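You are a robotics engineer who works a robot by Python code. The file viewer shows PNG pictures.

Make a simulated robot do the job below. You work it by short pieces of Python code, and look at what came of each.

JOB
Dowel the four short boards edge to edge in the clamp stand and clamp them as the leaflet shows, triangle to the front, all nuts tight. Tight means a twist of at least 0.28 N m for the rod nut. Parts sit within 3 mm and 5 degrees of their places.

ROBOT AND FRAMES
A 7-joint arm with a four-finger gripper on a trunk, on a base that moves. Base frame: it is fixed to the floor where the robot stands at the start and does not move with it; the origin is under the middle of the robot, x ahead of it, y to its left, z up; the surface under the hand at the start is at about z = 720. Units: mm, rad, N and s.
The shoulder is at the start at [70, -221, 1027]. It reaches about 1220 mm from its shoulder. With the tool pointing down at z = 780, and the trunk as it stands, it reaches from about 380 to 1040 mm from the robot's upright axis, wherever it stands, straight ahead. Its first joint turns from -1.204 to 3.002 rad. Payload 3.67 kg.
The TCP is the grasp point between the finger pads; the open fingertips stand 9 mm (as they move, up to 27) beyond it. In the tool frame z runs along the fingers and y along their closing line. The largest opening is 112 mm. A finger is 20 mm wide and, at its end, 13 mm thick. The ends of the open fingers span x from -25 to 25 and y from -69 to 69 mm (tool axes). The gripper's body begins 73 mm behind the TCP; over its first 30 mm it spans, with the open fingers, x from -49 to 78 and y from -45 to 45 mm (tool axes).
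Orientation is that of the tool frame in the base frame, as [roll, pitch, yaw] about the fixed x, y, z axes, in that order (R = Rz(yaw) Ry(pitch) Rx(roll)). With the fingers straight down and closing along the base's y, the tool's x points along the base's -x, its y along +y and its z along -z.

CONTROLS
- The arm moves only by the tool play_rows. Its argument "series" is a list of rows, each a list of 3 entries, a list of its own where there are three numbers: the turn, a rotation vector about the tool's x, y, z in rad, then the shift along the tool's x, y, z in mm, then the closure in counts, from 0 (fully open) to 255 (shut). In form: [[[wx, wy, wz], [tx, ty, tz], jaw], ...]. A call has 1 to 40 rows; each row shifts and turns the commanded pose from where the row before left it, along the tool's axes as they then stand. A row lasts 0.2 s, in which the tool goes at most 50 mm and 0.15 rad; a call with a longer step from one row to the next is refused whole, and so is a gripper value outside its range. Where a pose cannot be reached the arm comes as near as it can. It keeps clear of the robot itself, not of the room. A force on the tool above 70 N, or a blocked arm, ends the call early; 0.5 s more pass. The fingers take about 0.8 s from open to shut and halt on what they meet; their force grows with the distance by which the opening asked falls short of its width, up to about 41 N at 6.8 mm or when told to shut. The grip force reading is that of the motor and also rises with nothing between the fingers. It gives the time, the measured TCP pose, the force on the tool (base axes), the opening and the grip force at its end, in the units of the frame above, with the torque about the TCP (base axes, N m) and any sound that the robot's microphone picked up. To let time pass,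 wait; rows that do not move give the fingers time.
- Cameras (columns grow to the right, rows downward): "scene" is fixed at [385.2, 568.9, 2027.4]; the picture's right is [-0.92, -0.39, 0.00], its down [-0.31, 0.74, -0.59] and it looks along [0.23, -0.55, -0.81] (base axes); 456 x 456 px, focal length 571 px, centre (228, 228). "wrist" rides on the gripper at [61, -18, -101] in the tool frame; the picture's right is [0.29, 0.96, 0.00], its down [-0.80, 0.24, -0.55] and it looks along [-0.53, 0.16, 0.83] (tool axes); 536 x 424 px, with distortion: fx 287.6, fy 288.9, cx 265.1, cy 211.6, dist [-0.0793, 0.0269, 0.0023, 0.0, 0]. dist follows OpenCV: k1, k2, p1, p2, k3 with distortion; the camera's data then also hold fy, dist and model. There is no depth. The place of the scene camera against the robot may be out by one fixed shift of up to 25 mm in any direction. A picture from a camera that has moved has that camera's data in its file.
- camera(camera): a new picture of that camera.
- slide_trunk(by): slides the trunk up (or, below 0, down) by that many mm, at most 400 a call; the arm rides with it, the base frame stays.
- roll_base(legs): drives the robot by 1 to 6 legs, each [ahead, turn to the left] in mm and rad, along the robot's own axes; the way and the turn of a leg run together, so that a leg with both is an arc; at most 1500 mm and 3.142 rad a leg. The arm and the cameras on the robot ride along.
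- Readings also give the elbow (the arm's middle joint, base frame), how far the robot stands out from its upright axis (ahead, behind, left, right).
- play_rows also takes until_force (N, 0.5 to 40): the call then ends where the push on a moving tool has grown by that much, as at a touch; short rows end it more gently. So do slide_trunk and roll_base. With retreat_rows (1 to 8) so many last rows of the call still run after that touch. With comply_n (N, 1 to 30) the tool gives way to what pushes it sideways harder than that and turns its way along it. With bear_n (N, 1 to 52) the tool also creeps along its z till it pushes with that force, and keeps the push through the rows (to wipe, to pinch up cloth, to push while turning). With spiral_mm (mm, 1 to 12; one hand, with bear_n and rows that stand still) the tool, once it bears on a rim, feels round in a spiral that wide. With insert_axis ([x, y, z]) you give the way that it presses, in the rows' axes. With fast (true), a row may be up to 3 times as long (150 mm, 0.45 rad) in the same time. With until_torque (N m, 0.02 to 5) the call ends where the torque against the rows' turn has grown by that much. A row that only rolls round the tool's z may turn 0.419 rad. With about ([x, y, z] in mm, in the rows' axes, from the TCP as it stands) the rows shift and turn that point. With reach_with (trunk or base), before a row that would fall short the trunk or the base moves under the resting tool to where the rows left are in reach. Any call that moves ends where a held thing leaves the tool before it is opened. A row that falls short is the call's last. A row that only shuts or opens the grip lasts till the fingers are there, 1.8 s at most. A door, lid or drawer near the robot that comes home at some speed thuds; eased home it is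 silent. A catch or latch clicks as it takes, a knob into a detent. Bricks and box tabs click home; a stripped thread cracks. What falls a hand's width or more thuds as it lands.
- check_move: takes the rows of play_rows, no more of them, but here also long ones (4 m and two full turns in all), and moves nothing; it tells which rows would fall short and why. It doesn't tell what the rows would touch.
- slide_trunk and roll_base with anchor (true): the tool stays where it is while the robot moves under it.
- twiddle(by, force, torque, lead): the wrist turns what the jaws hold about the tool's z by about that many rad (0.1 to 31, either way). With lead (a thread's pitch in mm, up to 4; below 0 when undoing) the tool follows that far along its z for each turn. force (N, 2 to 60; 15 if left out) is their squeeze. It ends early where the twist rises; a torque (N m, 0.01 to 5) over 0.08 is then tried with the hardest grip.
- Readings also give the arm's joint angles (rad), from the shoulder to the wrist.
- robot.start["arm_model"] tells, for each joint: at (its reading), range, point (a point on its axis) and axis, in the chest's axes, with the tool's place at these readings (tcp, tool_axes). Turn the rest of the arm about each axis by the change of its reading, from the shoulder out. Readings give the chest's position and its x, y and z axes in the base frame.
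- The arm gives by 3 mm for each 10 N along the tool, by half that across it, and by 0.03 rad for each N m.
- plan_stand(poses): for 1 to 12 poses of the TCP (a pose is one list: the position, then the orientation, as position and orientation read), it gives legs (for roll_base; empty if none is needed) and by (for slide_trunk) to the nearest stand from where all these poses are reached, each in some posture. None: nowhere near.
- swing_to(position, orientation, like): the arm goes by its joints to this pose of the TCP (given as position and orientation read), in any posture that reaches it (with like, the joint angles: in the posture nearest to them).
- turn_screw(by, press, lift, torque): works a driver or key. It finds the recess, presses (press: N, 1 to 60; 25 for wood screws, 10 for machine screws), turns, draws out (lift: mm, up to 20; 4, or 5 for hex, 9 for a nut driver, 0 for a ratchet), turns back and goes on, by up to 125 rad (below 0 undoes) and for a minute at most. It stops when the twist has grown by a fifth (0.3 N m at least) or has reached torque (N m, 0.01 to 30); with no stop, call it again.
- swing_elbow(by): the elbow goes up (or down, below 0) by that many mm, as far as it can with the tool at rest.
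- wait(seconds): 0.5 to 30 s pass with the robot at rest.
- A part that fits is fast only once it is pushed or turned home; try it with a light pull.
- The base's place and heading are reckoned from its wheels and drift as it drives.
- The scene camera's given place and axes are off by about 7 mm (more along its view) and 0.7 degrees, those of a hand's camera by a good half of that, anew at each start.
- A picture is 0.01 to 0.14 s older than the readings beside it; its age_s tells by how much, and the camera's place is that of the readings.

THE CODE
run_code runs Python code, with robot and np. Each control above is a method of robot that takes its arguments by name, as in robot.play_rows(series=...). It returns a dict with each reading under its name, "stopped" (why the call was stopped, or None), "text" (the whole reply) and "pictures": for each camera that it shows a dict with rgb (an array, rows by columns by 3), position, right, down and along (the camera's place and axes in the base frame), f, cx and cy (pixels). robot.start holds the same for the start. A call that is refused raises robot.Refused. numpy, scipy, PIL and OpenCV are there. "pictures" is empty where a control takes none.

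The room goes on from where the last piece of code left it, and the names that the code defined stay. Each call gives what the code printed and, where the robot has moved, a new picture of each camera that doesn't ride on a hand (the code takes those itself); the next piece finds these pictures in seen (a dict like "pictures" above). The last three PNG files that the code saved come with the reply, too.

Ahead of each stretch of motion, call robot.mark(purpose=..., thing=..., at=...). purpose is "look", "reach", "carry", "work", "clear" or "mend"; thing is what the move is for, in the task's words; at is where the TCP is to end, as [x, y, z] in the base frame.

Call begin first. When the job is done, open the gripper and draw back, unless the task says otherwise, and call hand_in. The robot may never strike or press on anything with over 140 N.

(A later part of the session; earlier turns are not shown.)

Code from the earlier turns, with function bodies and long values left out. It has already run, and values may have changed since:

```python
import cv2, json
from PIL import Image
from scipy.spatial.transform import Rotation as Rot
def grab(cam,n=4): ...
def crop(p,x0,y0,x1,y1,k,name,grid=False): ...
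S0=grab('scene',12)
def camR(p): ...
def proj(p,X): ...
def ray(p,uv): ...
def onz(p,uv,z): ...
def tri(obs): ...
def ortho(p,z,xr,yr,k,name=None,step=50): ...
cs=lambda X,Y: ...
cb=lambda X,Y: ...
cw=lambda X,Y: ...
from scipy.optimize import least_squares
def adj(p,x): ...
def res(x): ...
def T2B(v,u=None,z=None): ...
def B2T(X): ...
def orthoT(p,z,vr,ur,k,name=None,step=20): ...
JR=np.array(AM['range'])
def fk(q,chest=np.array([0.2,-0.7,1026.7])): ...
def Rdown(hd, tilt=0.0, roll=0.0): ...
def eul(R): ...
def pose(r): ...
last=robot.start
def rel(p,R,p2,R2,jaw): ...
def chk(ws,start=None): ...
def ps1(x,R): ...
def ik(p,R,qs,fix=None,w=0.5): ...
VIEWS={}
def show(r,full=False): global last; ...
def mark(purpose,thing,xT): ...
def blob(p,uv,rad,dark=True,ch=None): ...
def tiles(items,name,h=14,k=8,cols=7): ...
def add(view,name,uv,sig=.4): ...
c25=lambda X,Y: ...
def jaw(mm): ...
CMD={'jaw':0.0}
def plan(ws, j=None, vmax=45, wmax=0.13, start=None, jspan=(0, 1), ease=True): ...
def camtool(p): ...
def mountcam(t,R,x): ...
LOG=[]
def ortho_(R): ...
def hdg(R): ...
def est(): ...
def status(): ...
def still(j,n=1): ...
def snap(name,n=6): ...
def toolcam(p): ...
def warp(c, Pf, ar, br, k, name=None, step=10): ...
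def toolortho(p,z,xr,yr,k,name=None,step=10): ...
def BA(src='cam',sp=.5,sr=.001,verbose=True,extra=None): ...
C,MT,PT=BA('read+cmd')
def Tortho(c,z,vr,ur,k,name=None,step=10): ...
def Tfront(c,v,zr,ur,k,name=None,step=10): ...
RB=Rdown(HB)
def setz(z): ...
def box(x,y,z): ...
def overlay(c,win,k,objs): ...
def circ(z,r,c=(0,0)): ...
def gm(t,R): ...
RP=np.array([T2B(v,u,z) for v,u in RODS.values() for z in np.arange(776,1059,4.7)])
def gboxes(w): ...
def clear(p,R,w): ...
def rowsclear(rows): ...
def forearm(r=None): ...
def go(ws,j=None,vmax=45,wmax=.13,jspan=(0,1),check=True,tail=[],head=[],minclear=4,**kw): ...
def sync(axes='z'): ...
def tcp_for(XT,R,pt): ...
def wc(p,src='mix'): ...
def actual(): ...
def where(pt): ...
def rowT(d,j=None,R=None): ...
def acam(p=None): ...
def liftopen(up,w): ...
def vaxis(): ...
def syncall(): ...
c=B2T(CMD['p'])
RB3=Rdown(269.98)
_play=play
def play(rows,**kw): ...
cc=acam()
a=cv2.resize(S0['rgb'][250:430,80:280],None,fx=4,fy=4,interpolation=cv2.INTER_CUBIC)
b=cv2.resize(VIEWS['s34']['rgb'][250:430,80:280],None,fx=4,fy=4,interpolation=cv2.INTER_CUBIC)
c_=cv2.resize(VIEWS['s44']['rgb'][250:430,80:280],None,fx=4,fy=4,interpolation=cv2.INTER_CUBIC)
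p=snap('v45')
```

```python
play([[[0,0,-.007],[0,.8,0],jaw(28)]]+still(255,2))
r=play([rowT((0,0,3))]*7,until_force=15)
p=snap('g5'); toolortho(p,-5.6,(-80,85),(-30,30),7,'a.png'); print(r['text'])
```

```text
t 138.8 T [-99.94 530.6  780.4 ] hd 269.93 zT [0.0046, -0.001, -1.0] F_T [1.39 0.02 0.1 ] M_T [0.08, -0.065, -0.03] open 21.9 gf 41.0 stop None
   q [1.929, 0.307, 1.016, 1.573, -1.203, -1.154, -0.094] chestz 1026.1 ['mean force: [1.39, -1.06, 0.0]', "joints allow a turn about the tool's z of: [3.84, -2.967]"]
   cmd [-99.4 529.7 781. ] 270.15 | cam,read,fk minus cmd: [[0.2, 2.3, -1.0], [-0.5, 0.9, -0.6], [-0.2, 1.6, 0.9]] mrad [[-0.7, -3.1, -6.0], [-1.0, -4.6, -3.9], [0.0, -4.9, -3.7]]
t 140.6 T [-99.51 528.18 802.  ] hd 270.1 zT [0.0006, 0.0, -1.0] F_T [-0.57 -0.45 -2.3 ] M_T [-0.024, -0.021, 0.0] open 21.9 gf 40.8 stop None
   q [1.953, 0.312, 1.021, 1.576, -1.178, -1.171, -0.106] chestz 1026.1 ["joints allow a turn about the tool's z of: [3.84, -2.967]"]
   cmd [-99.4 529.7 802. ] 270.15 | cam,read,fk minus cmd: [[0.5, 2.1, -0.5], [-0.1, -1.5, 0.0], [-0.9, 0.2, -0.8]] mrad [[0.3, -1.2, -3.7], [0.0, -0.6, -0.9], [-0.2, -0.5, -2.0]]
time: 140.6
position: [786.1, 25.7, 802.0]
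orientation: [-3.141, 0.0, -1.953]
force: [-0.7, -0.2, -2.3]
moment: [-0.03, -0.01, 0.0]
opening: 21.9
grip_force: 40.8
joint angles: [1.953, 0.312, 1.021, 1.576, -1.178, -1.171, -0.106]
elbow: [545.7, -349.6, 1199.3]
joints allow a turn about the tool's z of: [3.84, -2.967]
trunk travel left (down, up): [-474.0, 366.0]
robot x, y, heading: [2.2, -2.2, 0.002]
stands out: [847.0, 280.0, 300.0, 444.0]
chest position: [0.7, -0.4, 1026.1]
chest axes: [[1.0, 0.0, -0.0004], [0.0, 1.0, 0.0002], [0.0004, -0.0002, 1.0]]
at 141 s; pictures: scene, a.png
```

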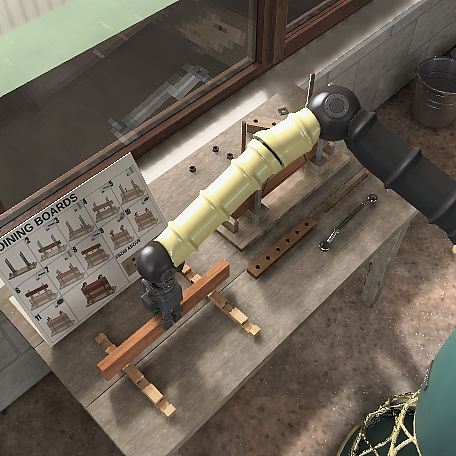

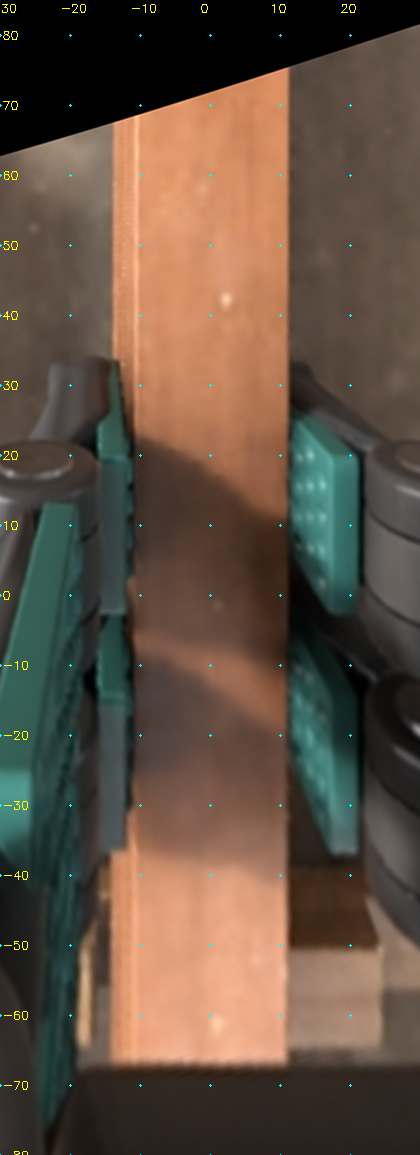

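```python
mark('carry','fourth board onto the dowels',[5.5,.9,1001.5])
c=B2T(CMD['p']); RB3=Rdown(269.9)
go([(c+[0,0,55],CMD['R']),((-85,390,1080),RB3),((-55,230,1142),RB3),((5,.5,1142),RB3)],vmax=40)
print(where((0,0,0)))
go([((5.7,.7,1027),RB3)],vmax=35)
print('holes',where((.9-95.5,0,54.1)),where((.9+99.7,0,54.1)))
p=snap('v46'); b=toolortho(p,-5.6,(-80,85),(-30,30),7,'a.png')
VIEWS['s46']=grab('scene',8); crop(VIEWS['s46'],200,65,350,215,8,'b.png',10)
cc=acam(); Tortho(cc,734.5,(-160,200),(-80,100),4,'c.png',10);
```

```text
rows 20 rod clearance (51.0, 'tip', 15)
t 145.1 T [   2.79    0.05 1140.6 ] hd 270.1 zT [0.0006, 0.0, -1.0] F_T [-0.18 -0.61 -3.7 ] M_T [-0.004, 0.009, -0.01] open 21.9 gf 41.0 stop None
   q [2.463, 1.087, 1.028, 1.587, -1.183, -1.834, -0.749] chestz 1028.1 ["joints allow a turn about the tool's z of: [3.84, -2.269]"]
   cmd [   5.     0.5 1142. ] 269.9 | cam,read,fk minus cmd: [[1.9, 1.5, -0.4], [-2.2, -0.5, -1.4], [-1.5, 0.7, 0.9]] mrad [[-0.8, -1.4, -0.8], [0.0, -0.6, 3.5], [-1.4, -0.9, 4.9]]
   forearm clearance 216.3
[   3.98    0.83 1141.73]
rows 5 rod clearance (64.2, 'cam', 4)
t 147.2 T [   6.42    0.12 1027.  ] hd 270.1 zT [0.0006, 0.0, -1.0] F_T [ 0.17  0.39 -3.7 ] M_T [0.033, 0.024, -0.03] open 21.9 gf 40.2 stop None
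   q [2.386, 1.161, 0.965, 1.71, -1.257, -1.686, -0.717] chestz 1025.8 ["joints allow a turn about the tool's z of: [5.236, -2.269]"]
   cmd [   5.7    0.7 1027. ] 269.9 | cam,read,fk minus cmd: [[1.6, -0.1, -1.3], [0.7, -0.6, 0.0], [0.5, 0.6, 1.3]] mrad [[0.5, -1.4, 0.7], [0.0, -0.6, 3.5], [-1.0, -3.2, 3.6]]
   forearm clearance 132.6
holes [  6.4   95.05 973.01] [   6.56 -100.15  973.04]
at 147 s; pictures: scene, a.png, b.png, c.png
```

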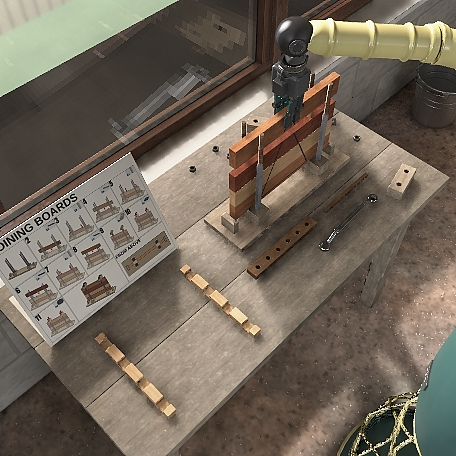

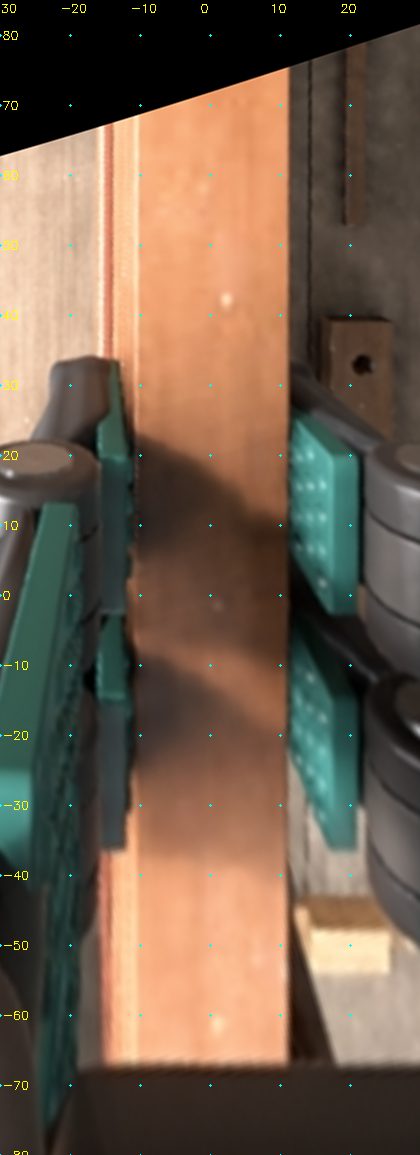

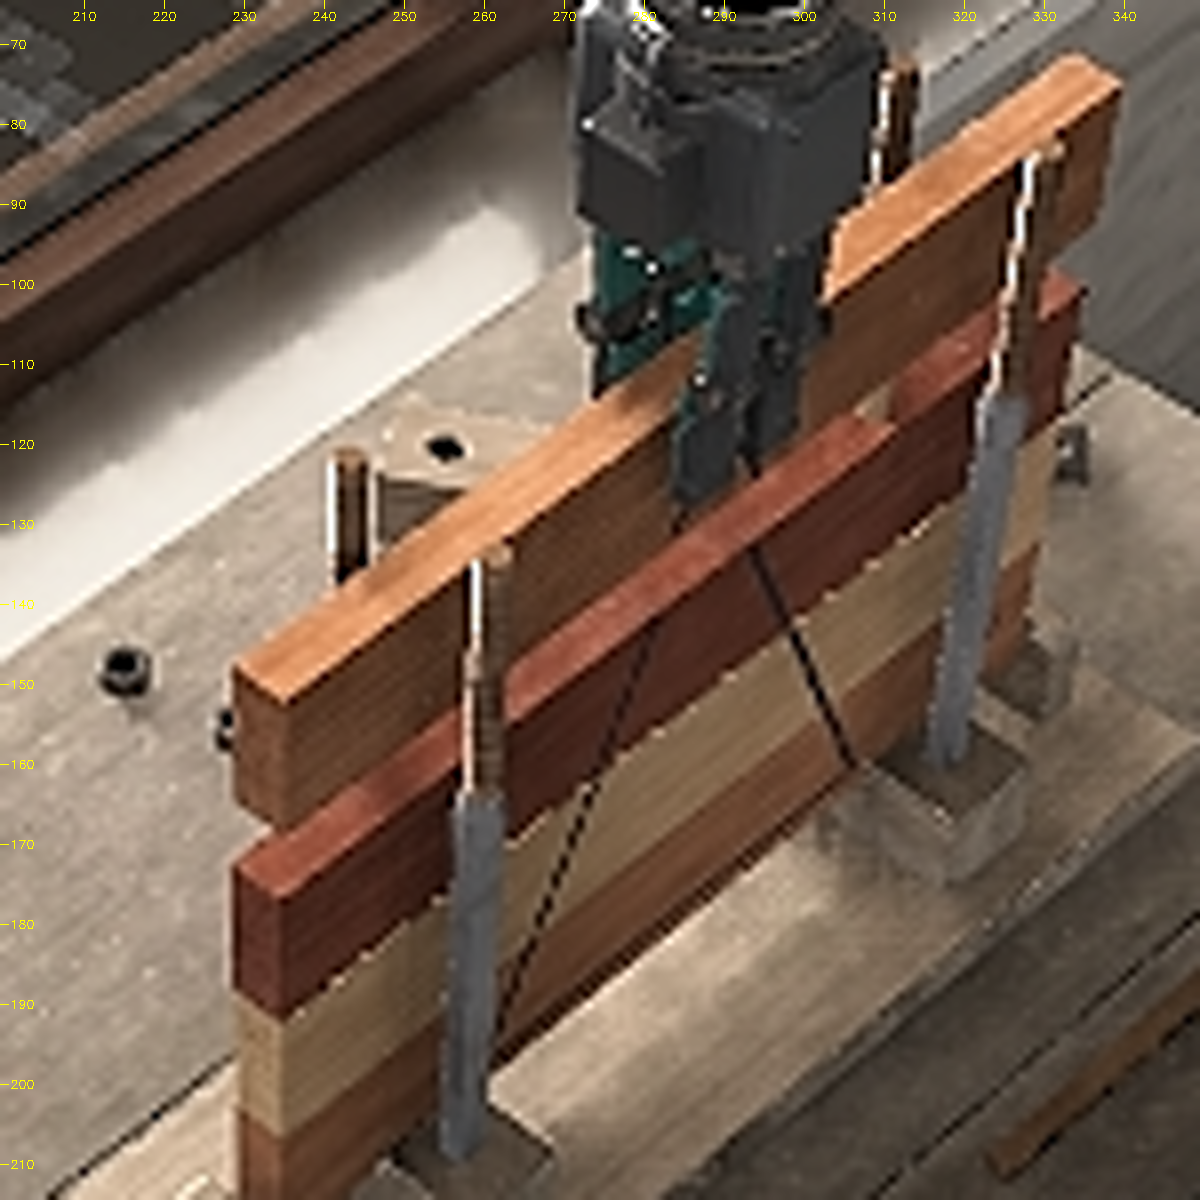

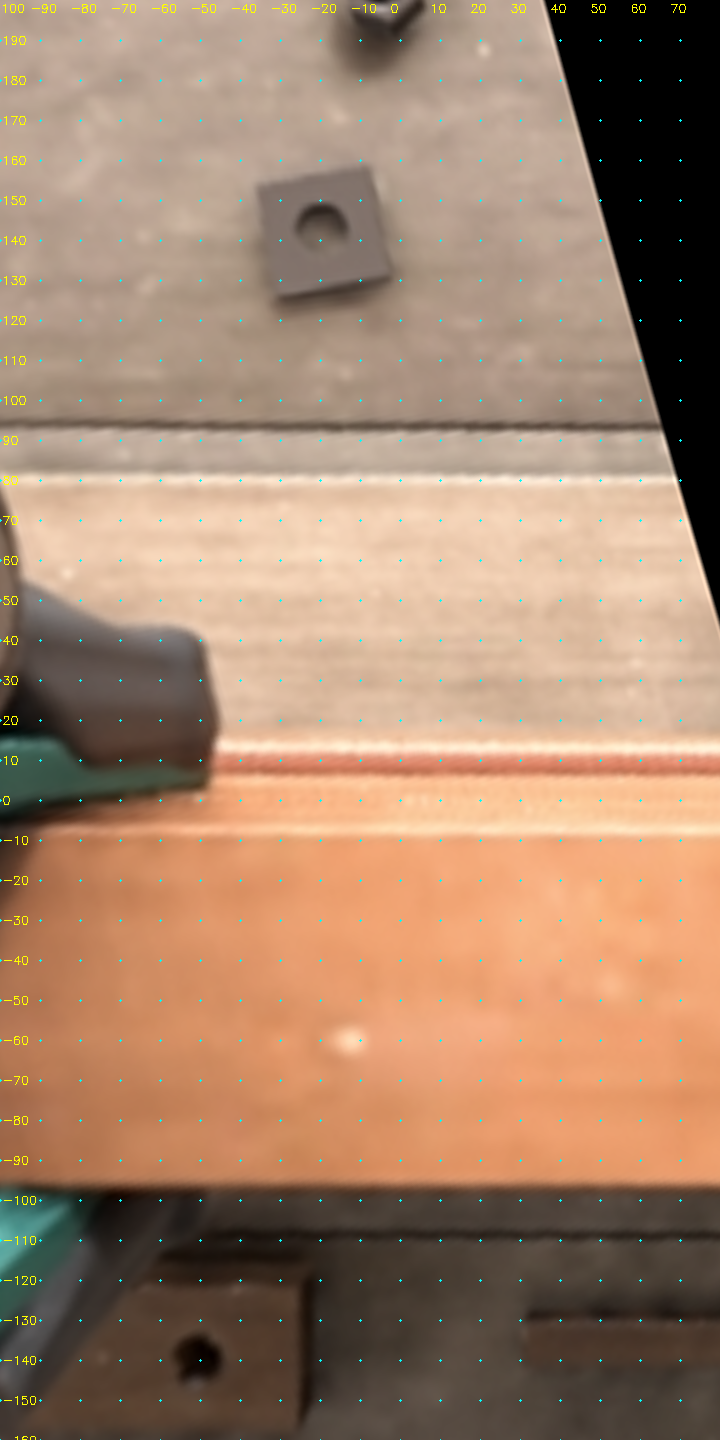

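```python
mark('work','fourth board down onto the dowels',[5.7,1,1001.5])
r0=rowT((-.2,.6,-3)); r0[0]=[0,0,.003]
r=play([r0]+[rowT((0,0,-4))]*9,until_force=16)
print('holes',where((.9-95.5,0,54.1)),where((.9+99.7,0,54.1)))
VIEWS['s47']=grab('scene',8); crop(VIEWS['s47'],200,65,350,215,8,'b.png',10)
```

```text
t 149.8 T [   5.36    2.49 1000.  ] hd 269.53 zT [0.0016, -0.0, -1.0] F_T [ 0.65 -0.81  0.5 ] M_T [-0.139, -0.002, 0.02] open 21.9 gf 41.2 stop stopped in row 10: the force on the tool changed by as much as was asked; the commanded pose now lies on the row's line, as far along as the tool got
   q [2.349, 1.178, 0.969, 1.735, -1.281, -1.655, -0.698] chestz 1026.4 ["joints allow a turn about the tool's z of: [3.665, -2.269]", "stopped in row 10: the force on the tool changed by as much as was asked; the commanded pose now lies on the row's line, as far along as the tool got"]
   cmd [  5.5   1.3 988. ] 269.73 | cam,read,fk minus cmd: [[0.8, 0.9, 11.7], [-0.1, 1.2, 12.0], [-1.1, 1.7, 13.2]] mrad [[-0.3, 0.4, -3.7], [-0.0, -1.6, -3.5], [-0.4, -2.6, -1.8]]
holes [  5.91  97.   946.28] [  4.41 -98.2  946.32]
at 150 s; pictures: scene, b.png
```

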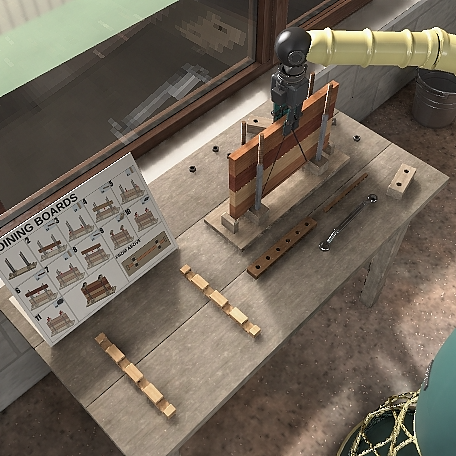

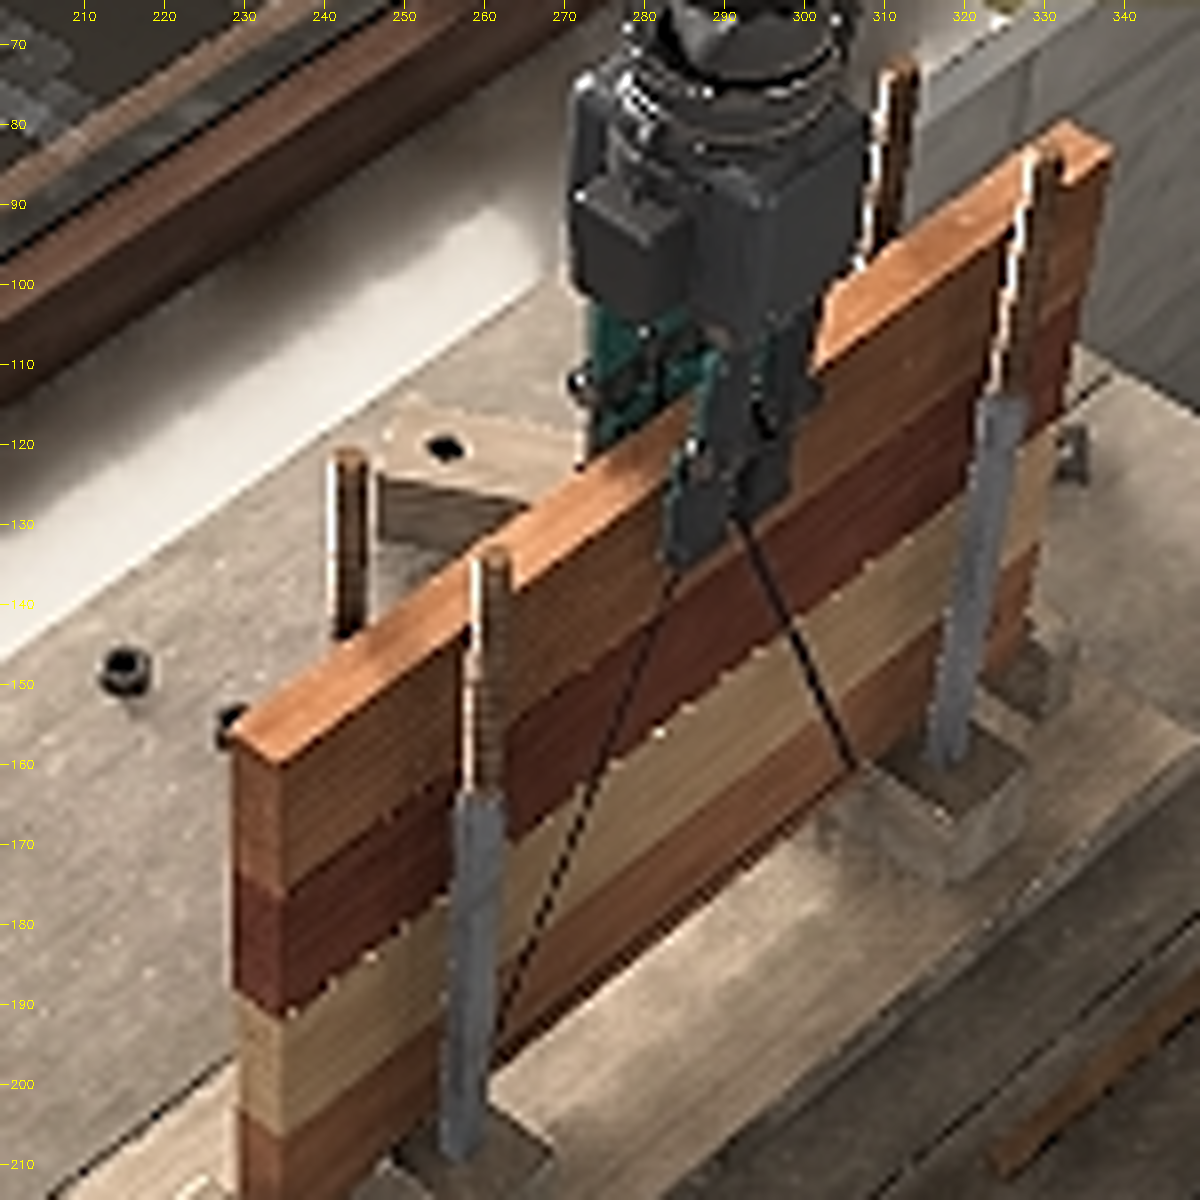

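```python
sc=C['s0']
for n,uv,z in[('c1a',(255.3,120.4),749),('c1b',(273.4,123.6),749),('c2a',(405.7,170.6),749),('c2b',(398.3,183.8),749)]:
    uv=blob(S0,uv,3.5); print(n,uv,B2T(onz(sc,uv,z)))
for n,xy,z in[('w2',(517,256),722),('w3',(583,327),722),('w4',(758,308),722),('n4',(884,391),725)]: print(n,B2T(onz(sc,cs(*xy),z)))
a=Tortho(sc,749,(110,270),(-300,-100),4,None,20); b=Tortho(sc,749,(-320,-160),(-400,-200),4,None,20); Image.fromarray(np.hstack([a,b])).save('a.png')
Tortho(sc,722,(-60,300),(-400,160),2.8,'b.png',20)
SP=np.array([T2B(v,u,z) for v in(-6,17) for u in np.arange(-200,201,10) for z in(950,1007)]+[T2B(v,u,1038) for v in(-50,-25,5,35,60) for u in(-152,-108,108,152)])
def armclear(q,chest):
    p,R,pts,ax=fk(np.array(q),np.array(chest)); w=pts[5]; a=-ax[4]; out=[]
    for X,r in((RP,6),(SP,0)):
        s=np.clip((X-w)@a,0,480); out.append((np.linalg.norm(X-w-s[:,None]*a,axis=1)-r-(44+18*s/480)).min())
    return round(float(min(out)),1)
def ikc(p,R,qs,chest,fix=None,w=.3):
    def f(q):
        a,b,pts,_=fk(q,chest); r=list(a-p)+list(300*Rot.from_matrix(R.T@b).as_rotvec())+list(w*(q-qs))
        if fix: r.append(300*(q[fix[0]]-fix[1]))
        return r
    s=least_squares(f,np.clip(qs,JR[:,0]+1e-3,JR[:,1]-1e-3),bounds=(JR[:,0],JR[:,1])); return s.x,np.linalg.norm(fk(s.x,chest)[0]-p)
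FAR={'c1':(190,-190,745),'w1':(146,22,746),'w2':(222,-270,746),'w3':(149,-250,746),'w4':(82,-337,746),'n1':(250,124,747),'n2':(259,15,747),'n3':(206,6,747)}
qs=np.array([2.2,.3,-.2,1.3,0,-.9,-.5])
for dx,dz in[(0,0),(0,200),(150,0),(150,150),(150,300),(200,200)]:
    ch=np.array([dx,0,1026.7+dz]); print(dx,dz)
    for q2 in(0,.4,.8):
        o=[]
        for n,x in FAR.items():
            q,e=ikc(T2B(x),Rdown(200),qs,ch,(1,q2)); o.append(f"{n}:{armclear(q,ch) if e<1 else 'x'}")
        print('   q2',q2,' '.join(o))
```

```text
c1a [255.26 120.57] [ 236.82 -142.98  749.  ]
c1b [273.51 123.72] [ 185.35 -172.96  749.  ]
c2a [405.84 170.87] [-230.22 -297.48  749.  ]
c2b [398.4  183.91] [-243.93 -239.6   749.  ]
w2 [ 222.72 -263.11  722.  ]
w3 [ 147.35 -242.37  722.  ]
w4 [  77.33 -335.41  722.  ]
n4 [ -29.15 -328.7   725.  ]
0 0
   q2 0 c1:x w1:-14.8 w2:x w3:x w4:x n1:-29.2 n2:-57.0 n3:-31.1
   q2 0.4 c1:-30.5 w1:15.1 w2:-53.3 w3:-24.4 w4:4.5 n1:-3.6 n2:36.8 n3:35.7
   q2 0.8 c1:-4.2 w1:-6.4 w2:18.9 w3:15.0 w4:71.7 n1:x n2:-49.7 n3:-26.3
0 200
   q2 0 c1:x w1:-14.2 w2:x w3:x w4:x n1:-20.5 n2:x n3:-31.4
   q2 0.4 c1:-10.0 w1:34.2 w2:-57.6 w3:-23.1 w4:-0.9 n1:11.0 n2:57.4 n3:59.3
   q2 0.8 c1:-0.0 w1:14.9 w2:33.1 w3:29.8 w4:68.5 n1:x n2:x n3:-3.7
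150 0
   q2 0 c1:x w1:-4.3 w2:x w3:x w4:x n1:38.7 n2:25.6 n3:15.5
   q2 0.4 c1:16.0 w1:41.7 w2:23.7 w3:-3.9 w4:3.3 n1:47.2 n2:80.9 n3:72.6
   q2 0.8 c1:9.4 w1:26.0 w2:53.6 w3:34.7 w4:72.6 n1:47.3 n2:31.0 n3:23.1
150 150
   q2 0 c1:x w1:4.9 w2:x w3:x w4:x n1:60.4 n2:47.3 n3:32.0
   q2 0.4 c1:34.2 w1:49.7 w2:39.1 w3:8.6 w4:-5.7 n1:71.5 n2:97.1 n3:82.0
   q2 0.8 c1:27.1 w1:45.5 w2:65.7 w3:41.9 w4:70.5 n1:72.8 n2:67.1 n3:52.4
150 300
   q2 0 c1:x w1:8.4 w2:x w3:x w4:x n1:67.8 n2:46.4 n3:34.8
   q2 0.4 c1:40.1 w1:52.0 w2:34.5 w3:11.4 w4:-10.7 n1:83.2 n2:104.8 n3:87.4
   q2 0.8 c1:37.5 w1:57.9 w2:71.1 w3:43.5 w4:69.3 n1:74.6 n2:81.3 n3:67.6
200 200
   q2 0 c1:x w1:16.4 w2:x w3:x w4:x n1:82.4 n2:72.8 n3:50.4
   q2 0.4 c1:50.6 w1:54.1 w2:59.9 w3:22.1 w4:-7.0 n1:92.1 n2:113.4 n3:91.8
   q2 0.8 c1:41.5 w1:59.9 w2:79.0 w3:45.9 w4:71.2 n1:87.6 n2:95.7 n3:73.8
at 150 s; pictures: a.png, b.png
```

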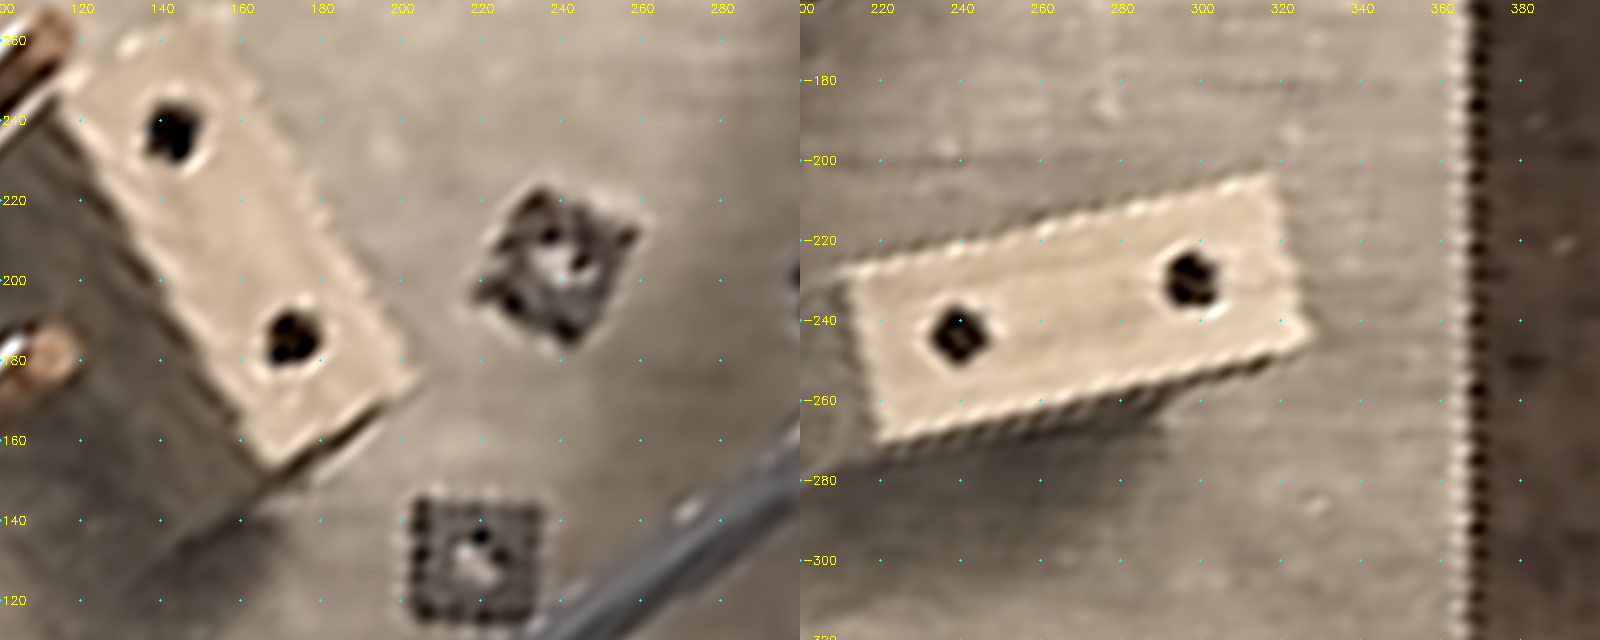

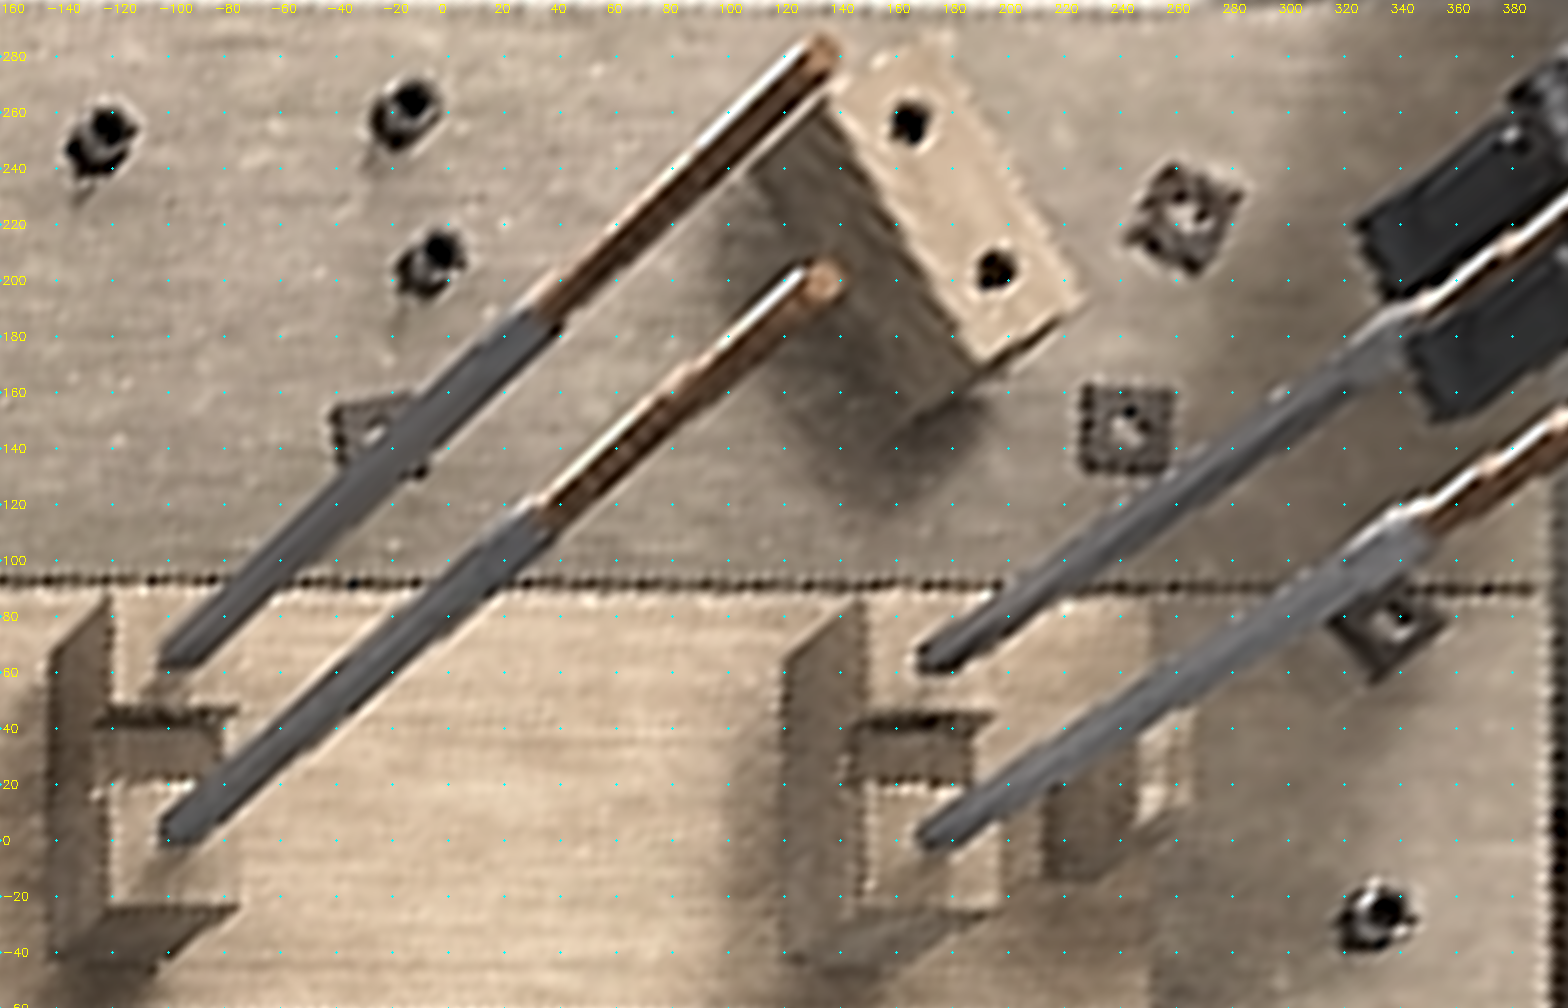

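```python
sync(); mark('clear','fourth board',[5,2,1050])
c=liftopen(.5,40)
RC2=Rdown(283.3); mark('reach','near caul (clamp block)',[-237.1,-268.5,755.5])
go([((c[0],c[1],1052),RB3),((-110,-25,1045),RB3),((-215,-235,900),RC2),((-237.1,-268.5,830),RC2)],j=jaw(70),vmax=45,jspan=(.3,1))
cc=acam(); print(where((0,0,0)),armclear(last['joint angles'],last['chest position'])); Tortho(cc,749,(-285,-190),(-345,-195),8,'a.png',10)
VIEWS['s48']=grab('scene',8); crop(VIEWS['s48'],200,65,360,255,7,'b.png',10); crop(cc,0,0,536,424,2,'w.png',20)
```

```text
synced [   5.5     1.3  1000.34]
t 150.5 T [  4.43   1.04 999.  ] hd 269.53 zT [-0.0006, 0.002, -1.0] F_T [ 0.6  -0.94  0.7 ] M_T [-0.006, -0.013, -0.04] open 39.7 gf 0.3 stop None
   q [2.349, 1.18, 0.967, 1.737, -1.281, -1.655, -0.698] chestz 1026.5 ["joints allow a turn about the tool's z of: [3.665, -2.269]"]
   cmd [   5.5     1.3  1000.84] 269.73 | cam,read,fk minus cmd: [[0.1, 1.0, -2.1], [-1.1, -0.3, -1.8], [-1.7, 0.8, -1.1]] mrad [[0.3, 1.4, -3.2], [2.0, 0.6, -3.5], [-0.9, -0.3, -1.9]]
   synced [  4.17   1.54 999.21]
rows 13 rod clearance (50.3, 'cam', 0)
t 154.4 T [-236.27 -271.04  828.2 ] hd 283.51 zT [0.0015, 0.0004, -1.0] F_T [ 0.78  0.75 -0.3 ] M_T [-0.006, -0.013, -0.01] open 69.9 gf 0.1 stop None
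   q [2.203, 2.054, 1.229, 2.182, -1.677, -1.916, -1.264] chestz 1027.5 ["joints allow a turn about the tool's z of: [4.189, -1.745]"]
   cmd [-237.1 -268.5  830. ] 283.3 | cam,read,fk minus cmd: [[0.6, -1.9, -2.1], [0.8, -2.5, -1.8], [0.5, -2.7, 1.2]] mrad [[-1.7, 0.3, 0.7], [0.4, -1.5, 3.6], [-1.8, -2.7, 3.8]]
   forearm clearance 205.9
[-236.69 -271.07  829.13] 178.2
at 154 s; pictures: scene, a.png, b.png, w.png
```

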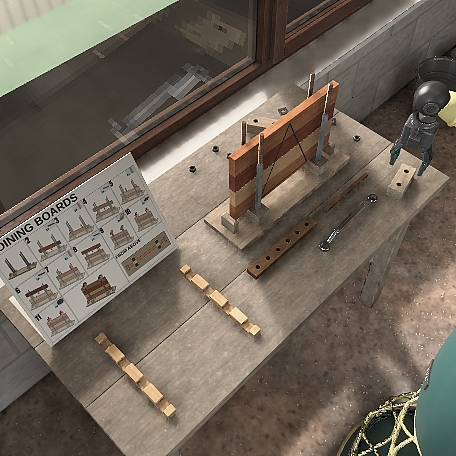

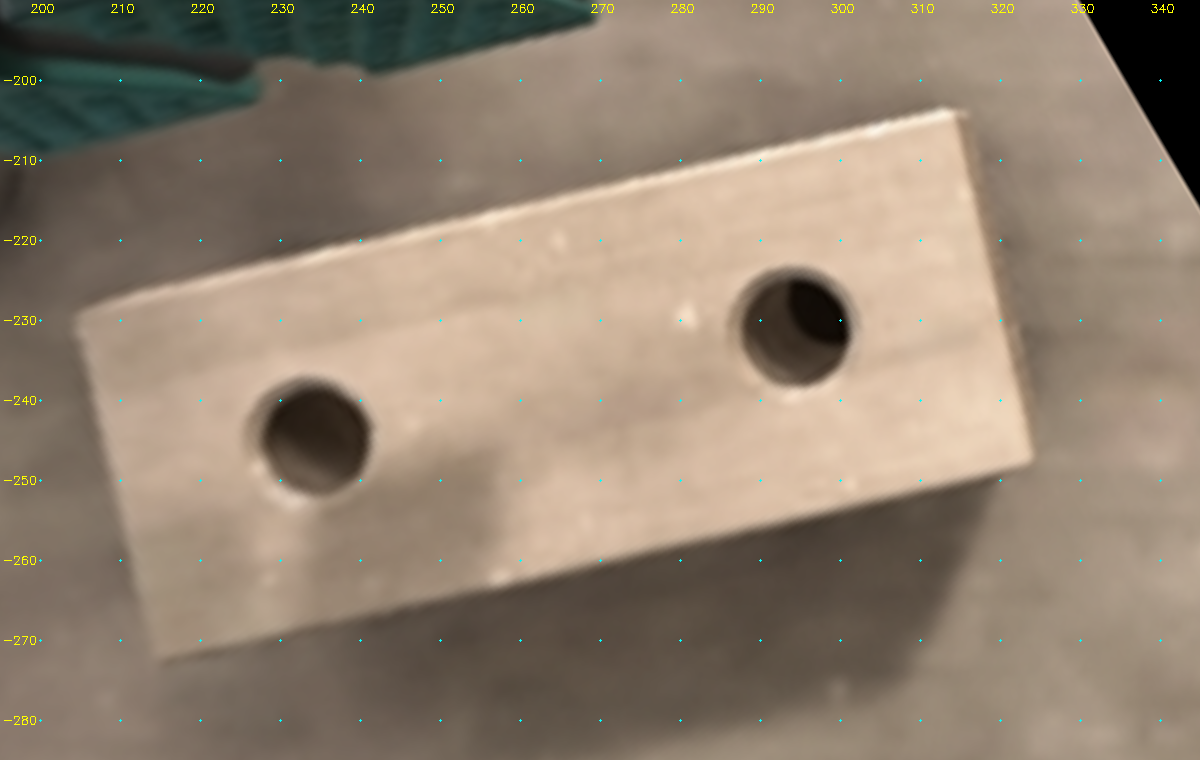

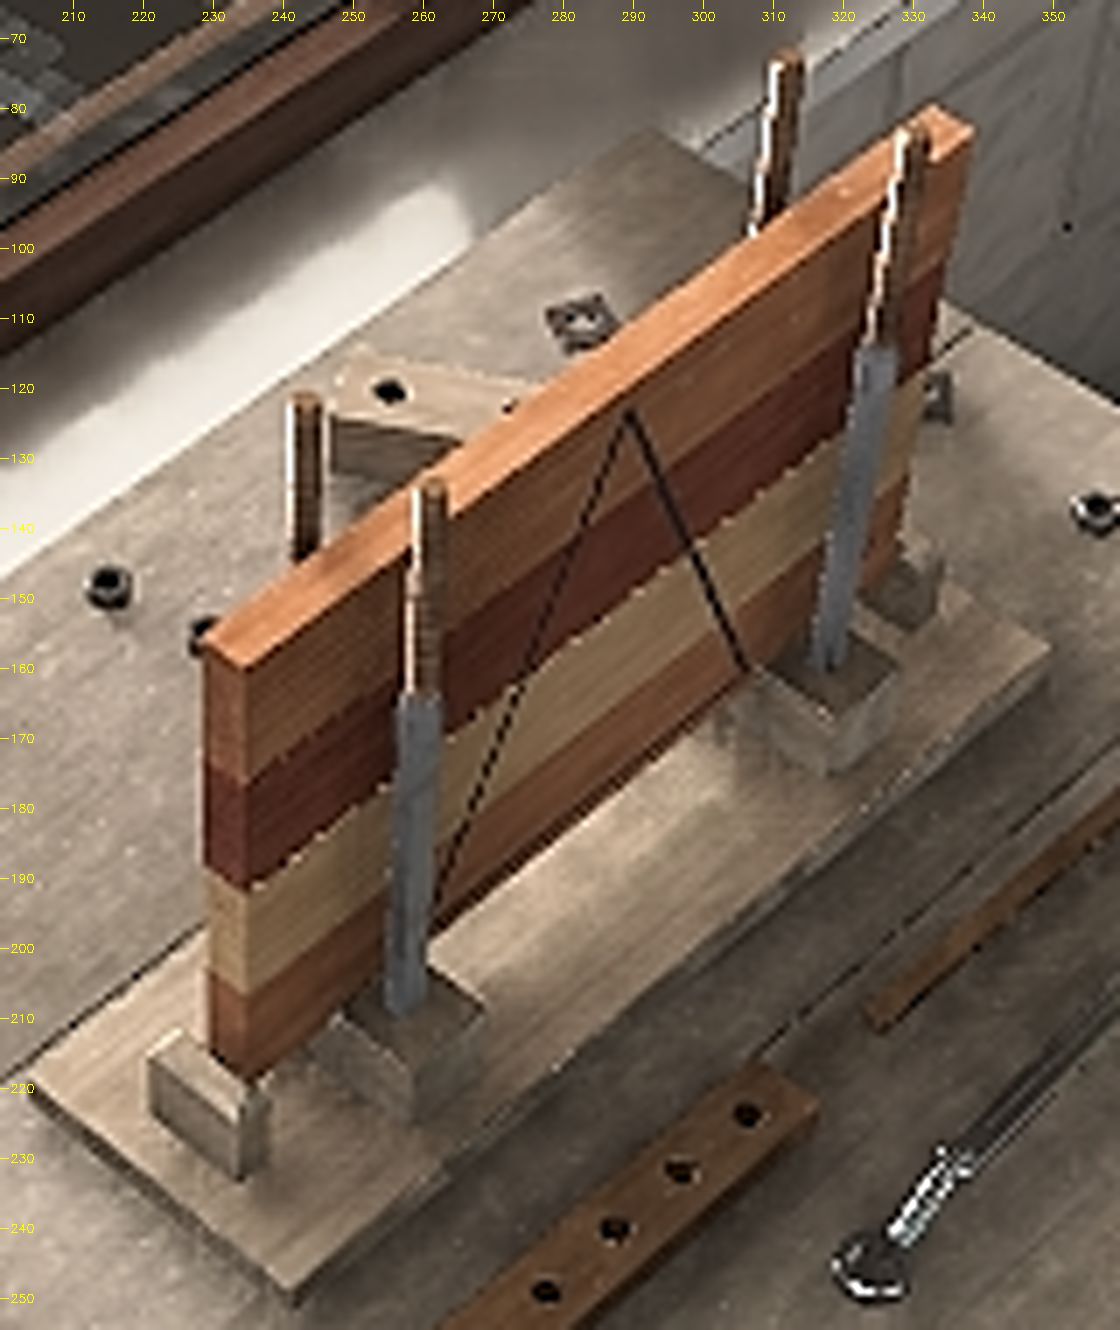

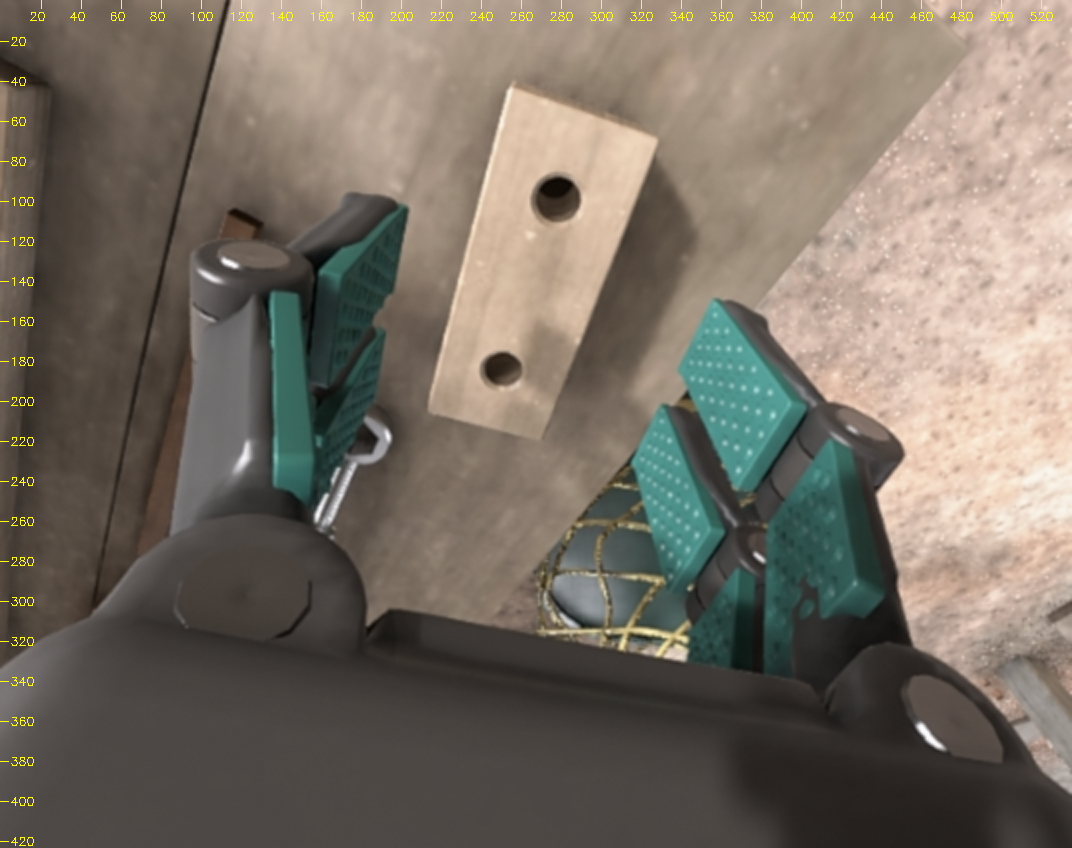

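```python
def replane(c,X,z):
    P=T2B(X); d=P-c['position']; return B2T(c['position']+d*(z-c['position'][2])/d[2])
h1=replane(cc,(-245.1,-233.8,749),754.3); h2=replane(cc,(-231,-294,749),754.3); print(h1,h2,np.linalg.norm(h1-h2),last['elbow'])
cen=(h1+h2)/2; hd=np.degrees(np.arctan2(h2[1]-h1[1],h2[0]-h1[0]))%360; print(cen,hd)
syncall(); RC2=Rdown(hd)
go([((cen[0],cen[1],795),RC2),((cen[0],cen[1],757),RC2)],j=jaw(60),vmax=30)
print(where((0,0,0)),last['elbow']); p=snap('v49'); toolortho(p,2.7,(-65,65),(-40,40),8,'a.png');
```

```text
[-243.93 -236.45  754.3 ] [-230.24 -294.9   754.3 ] 60.029395208828774 [-93.6, -698.0, 893.1]
[-237.08 -265.67  754.3 ] 283.18215231409204
rows 4 rod clearance (185.3, 'knuckle', 1)
t 156.1 T [-236.97 -262.37  757.9 ] hd 283.05 zT [0.0016, 0.0045, -1.0] F_T [ 0.28  0.11 -0.8 ] M_T [0.017, -0.015, -0.04] open 59.6 gf 0.0 stop None
   q [2.007, 2.053, 1.196, 2.187, -1.721, -1.691, -1.251] chestz 1027.8 ["joints allow a turn about the tool's z of: [4.189, -1.745]"]
   cmd [-237.08 -265.67  757.  ] 283.18 | cam,read,fk minus cmd: [[1.4, 3.1, 2.6], [0.1, 3.3, 0.9], [0.2, 2.2, 3.6]] mrad [[4.1, -2.3, -4.2], [4.5, -1.6, -2.3], [4.8, -4.9, -3.8]]
   forearm clearance 202.3
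[-236.81 -262.91  759.32] [-113.1, -698.6, 928.6]
at 156 s; pictures: scene, a.png
```

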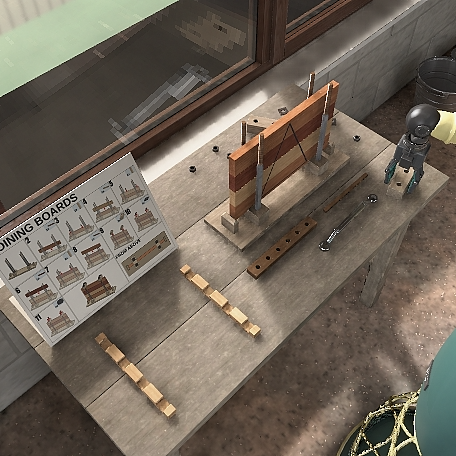

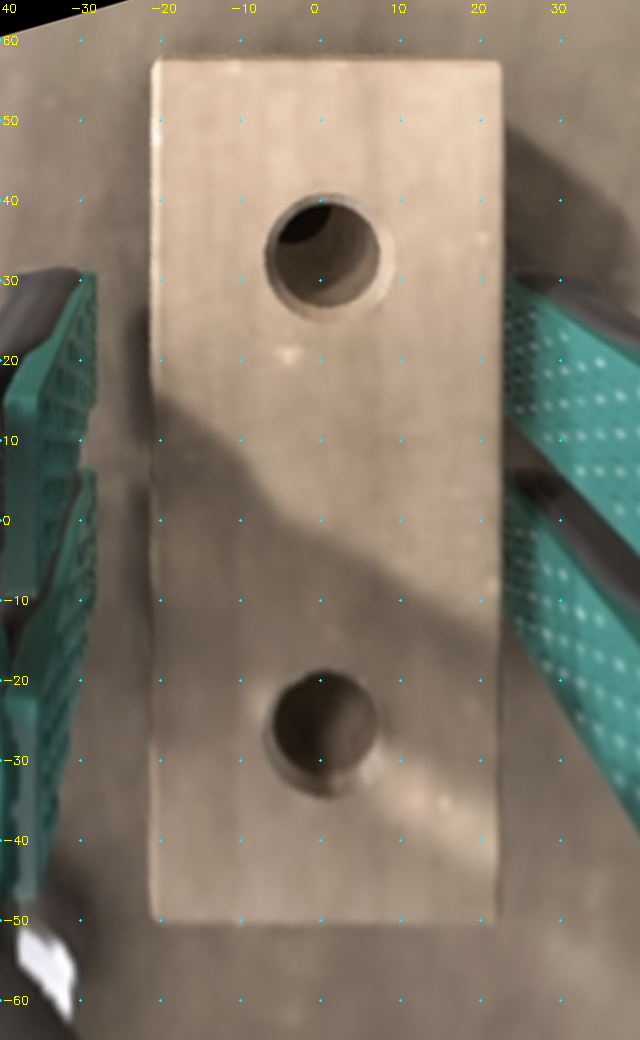

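```python
play([[[0,0,0],[2.6,1.0,1.5],jaw(50)]]+still(255))
mark('carry','near caul onto the right pair of rods',[4,-129.6,1045])
c=B2T(CMD['p'])
go([(c+[0,0,60],CMD['R'])],vmax=28)
p=snap('v50'); toolortho(p,3.3,(-65,65),(-40,40),8,'a.png')
qc=np.array(last['joint angles']); ch=np.array(last['chest position'])
def swingcheck(xT,R,q2,qs=None,held=None):
    qc=np.array(last['joint angles']); ch=np.array(last['chest position'])
    q,e=ikc(T2B(xT),R,qc if qs is None else np.array(qs),ch,(1,q2),w=.1); print('goal',q,round(e,2))
    for s in np.linspace(0,1,9):
        qq=qc+(q-qc)*s; a,b,pts,_=fk(qq,ch); print('  ',B2T(a).round(),round(hdg(b)),'tilt',round(np.degrees(np.arccos(-b[2,2]))),'rods',clear(a,b,last['opening']),'arm',armclear(qq,ch),'elbow',pts[3].round())
    return q
ql=swingcheck((-75,-129.6,1135),Rdown(179.8),.9,[2.7,.9,.1,1.7,-.9,-1.4,.5])
```

```text
t 157.2 T [-237.51 -265.29  757.8 ] hd 283.05 zT [0.0016, 0.0045, -1.0] F_T [ 0.19 -0.46  0.7 ] M_T [0.034, -0.03, -0.02] open 44.9 gf 39.9 stop None
   q [2.004, 2.056, 1.196, 2.185, -1.723, -1.689, -1.258] chestz 1027.8 ["joints allow a turn about the tool's z of: [4.189, -1.745]"]
   cmd [-237.46 -268.43  755.5 ] 283.18 | cam,read,fk minus cmd: [[0.6, 3.5, 0.9], [-0.1, 3.1, 2.3], [-0.3, 2.9, 3.5]] mrad [[4.8, -0.1, -3.4], [4.5, -1.6, -2.3], [4.2, -4.0, -1.8]]
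rows 4 rod clearance (189.2, 'ball', 0)
t 158.5 T [-236.61 -265.14  816.  ] hd 283.11 zT [-0.0006, 0.005, -1.0] F_T [-0.45  0.04 -1.  ] M_T [-0.002, -0.022, -0.01] open 44.9 gf 40.5 stop None
   q [1.984, 2.026, 1.337, 2.189, -1.634, -1.787, -1.239] chestz 1024.6 ["joints allow a turn about the tool's z of: [4.189, -1.745]"]
   cmd [-237.46 -268.43  815.5 ] 283.18 | cam,read,fk minus cmd: [[2.2, 4.4, 0.5], [0.9, 3.3, 0.5], [0.1, 3.9, 2.1]] mrad [[4.9, 0.4, -4.9], [5.0, 0.6, -1.3], [1.6, 0.2, -0.5]]
   forearm clearance 203.1
goal [ 2.97  0.98  0.3   1.61 -0.98 -1.73  0.58] 45.46
   [-237. -265.  818.] 283 tilt 0 rods (189.6, 'ball') arm 174.7 elbow [-107. -705.  938.]
   [-191. -216.  823.] 275 tilt 5 rods (119.3, 'ball') arm 108.7 elbow [ -38. -726.  946.]
   [-152. -172.  840.] 266 tilt 8 rods (55.0, 'ball') arm 49.2 elbow [  26. -739.  970.]
   [-118. -136.  867.] 256 tilt 9 rods (7.1, 'ball') arm 17.6 elbow [  83. -743. 1008.]
   [ -90. -109.  903.] 244 tilt 10 rods (-6.0, 'body') arm 19.7 elbow [ 128. -739. 1059.]
   [-67. -92. 948.] 231 tilt 10 rods (-6.0, 'body') arm 57.8 elbow [ 159. -727. 1119.]
   [ -49.  -87. 1002.] 216 tilt 9 rods (-6.0, 'link') arm 110.2 elbow [ 175. -707. 1184.]
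   [ -38.  -92. 1066.] 198 tilt 8 rods (-3.0, 'tip') arm 174.5 elbow [ 173. -680. 1250.]
   [ -36. -107. 1139.] 180 tilt 6 rods (48.0, 'tip') arm 248.8 elbow [ 156. -647. 1314.]
at 158 s; pictures: scene, a.png
```

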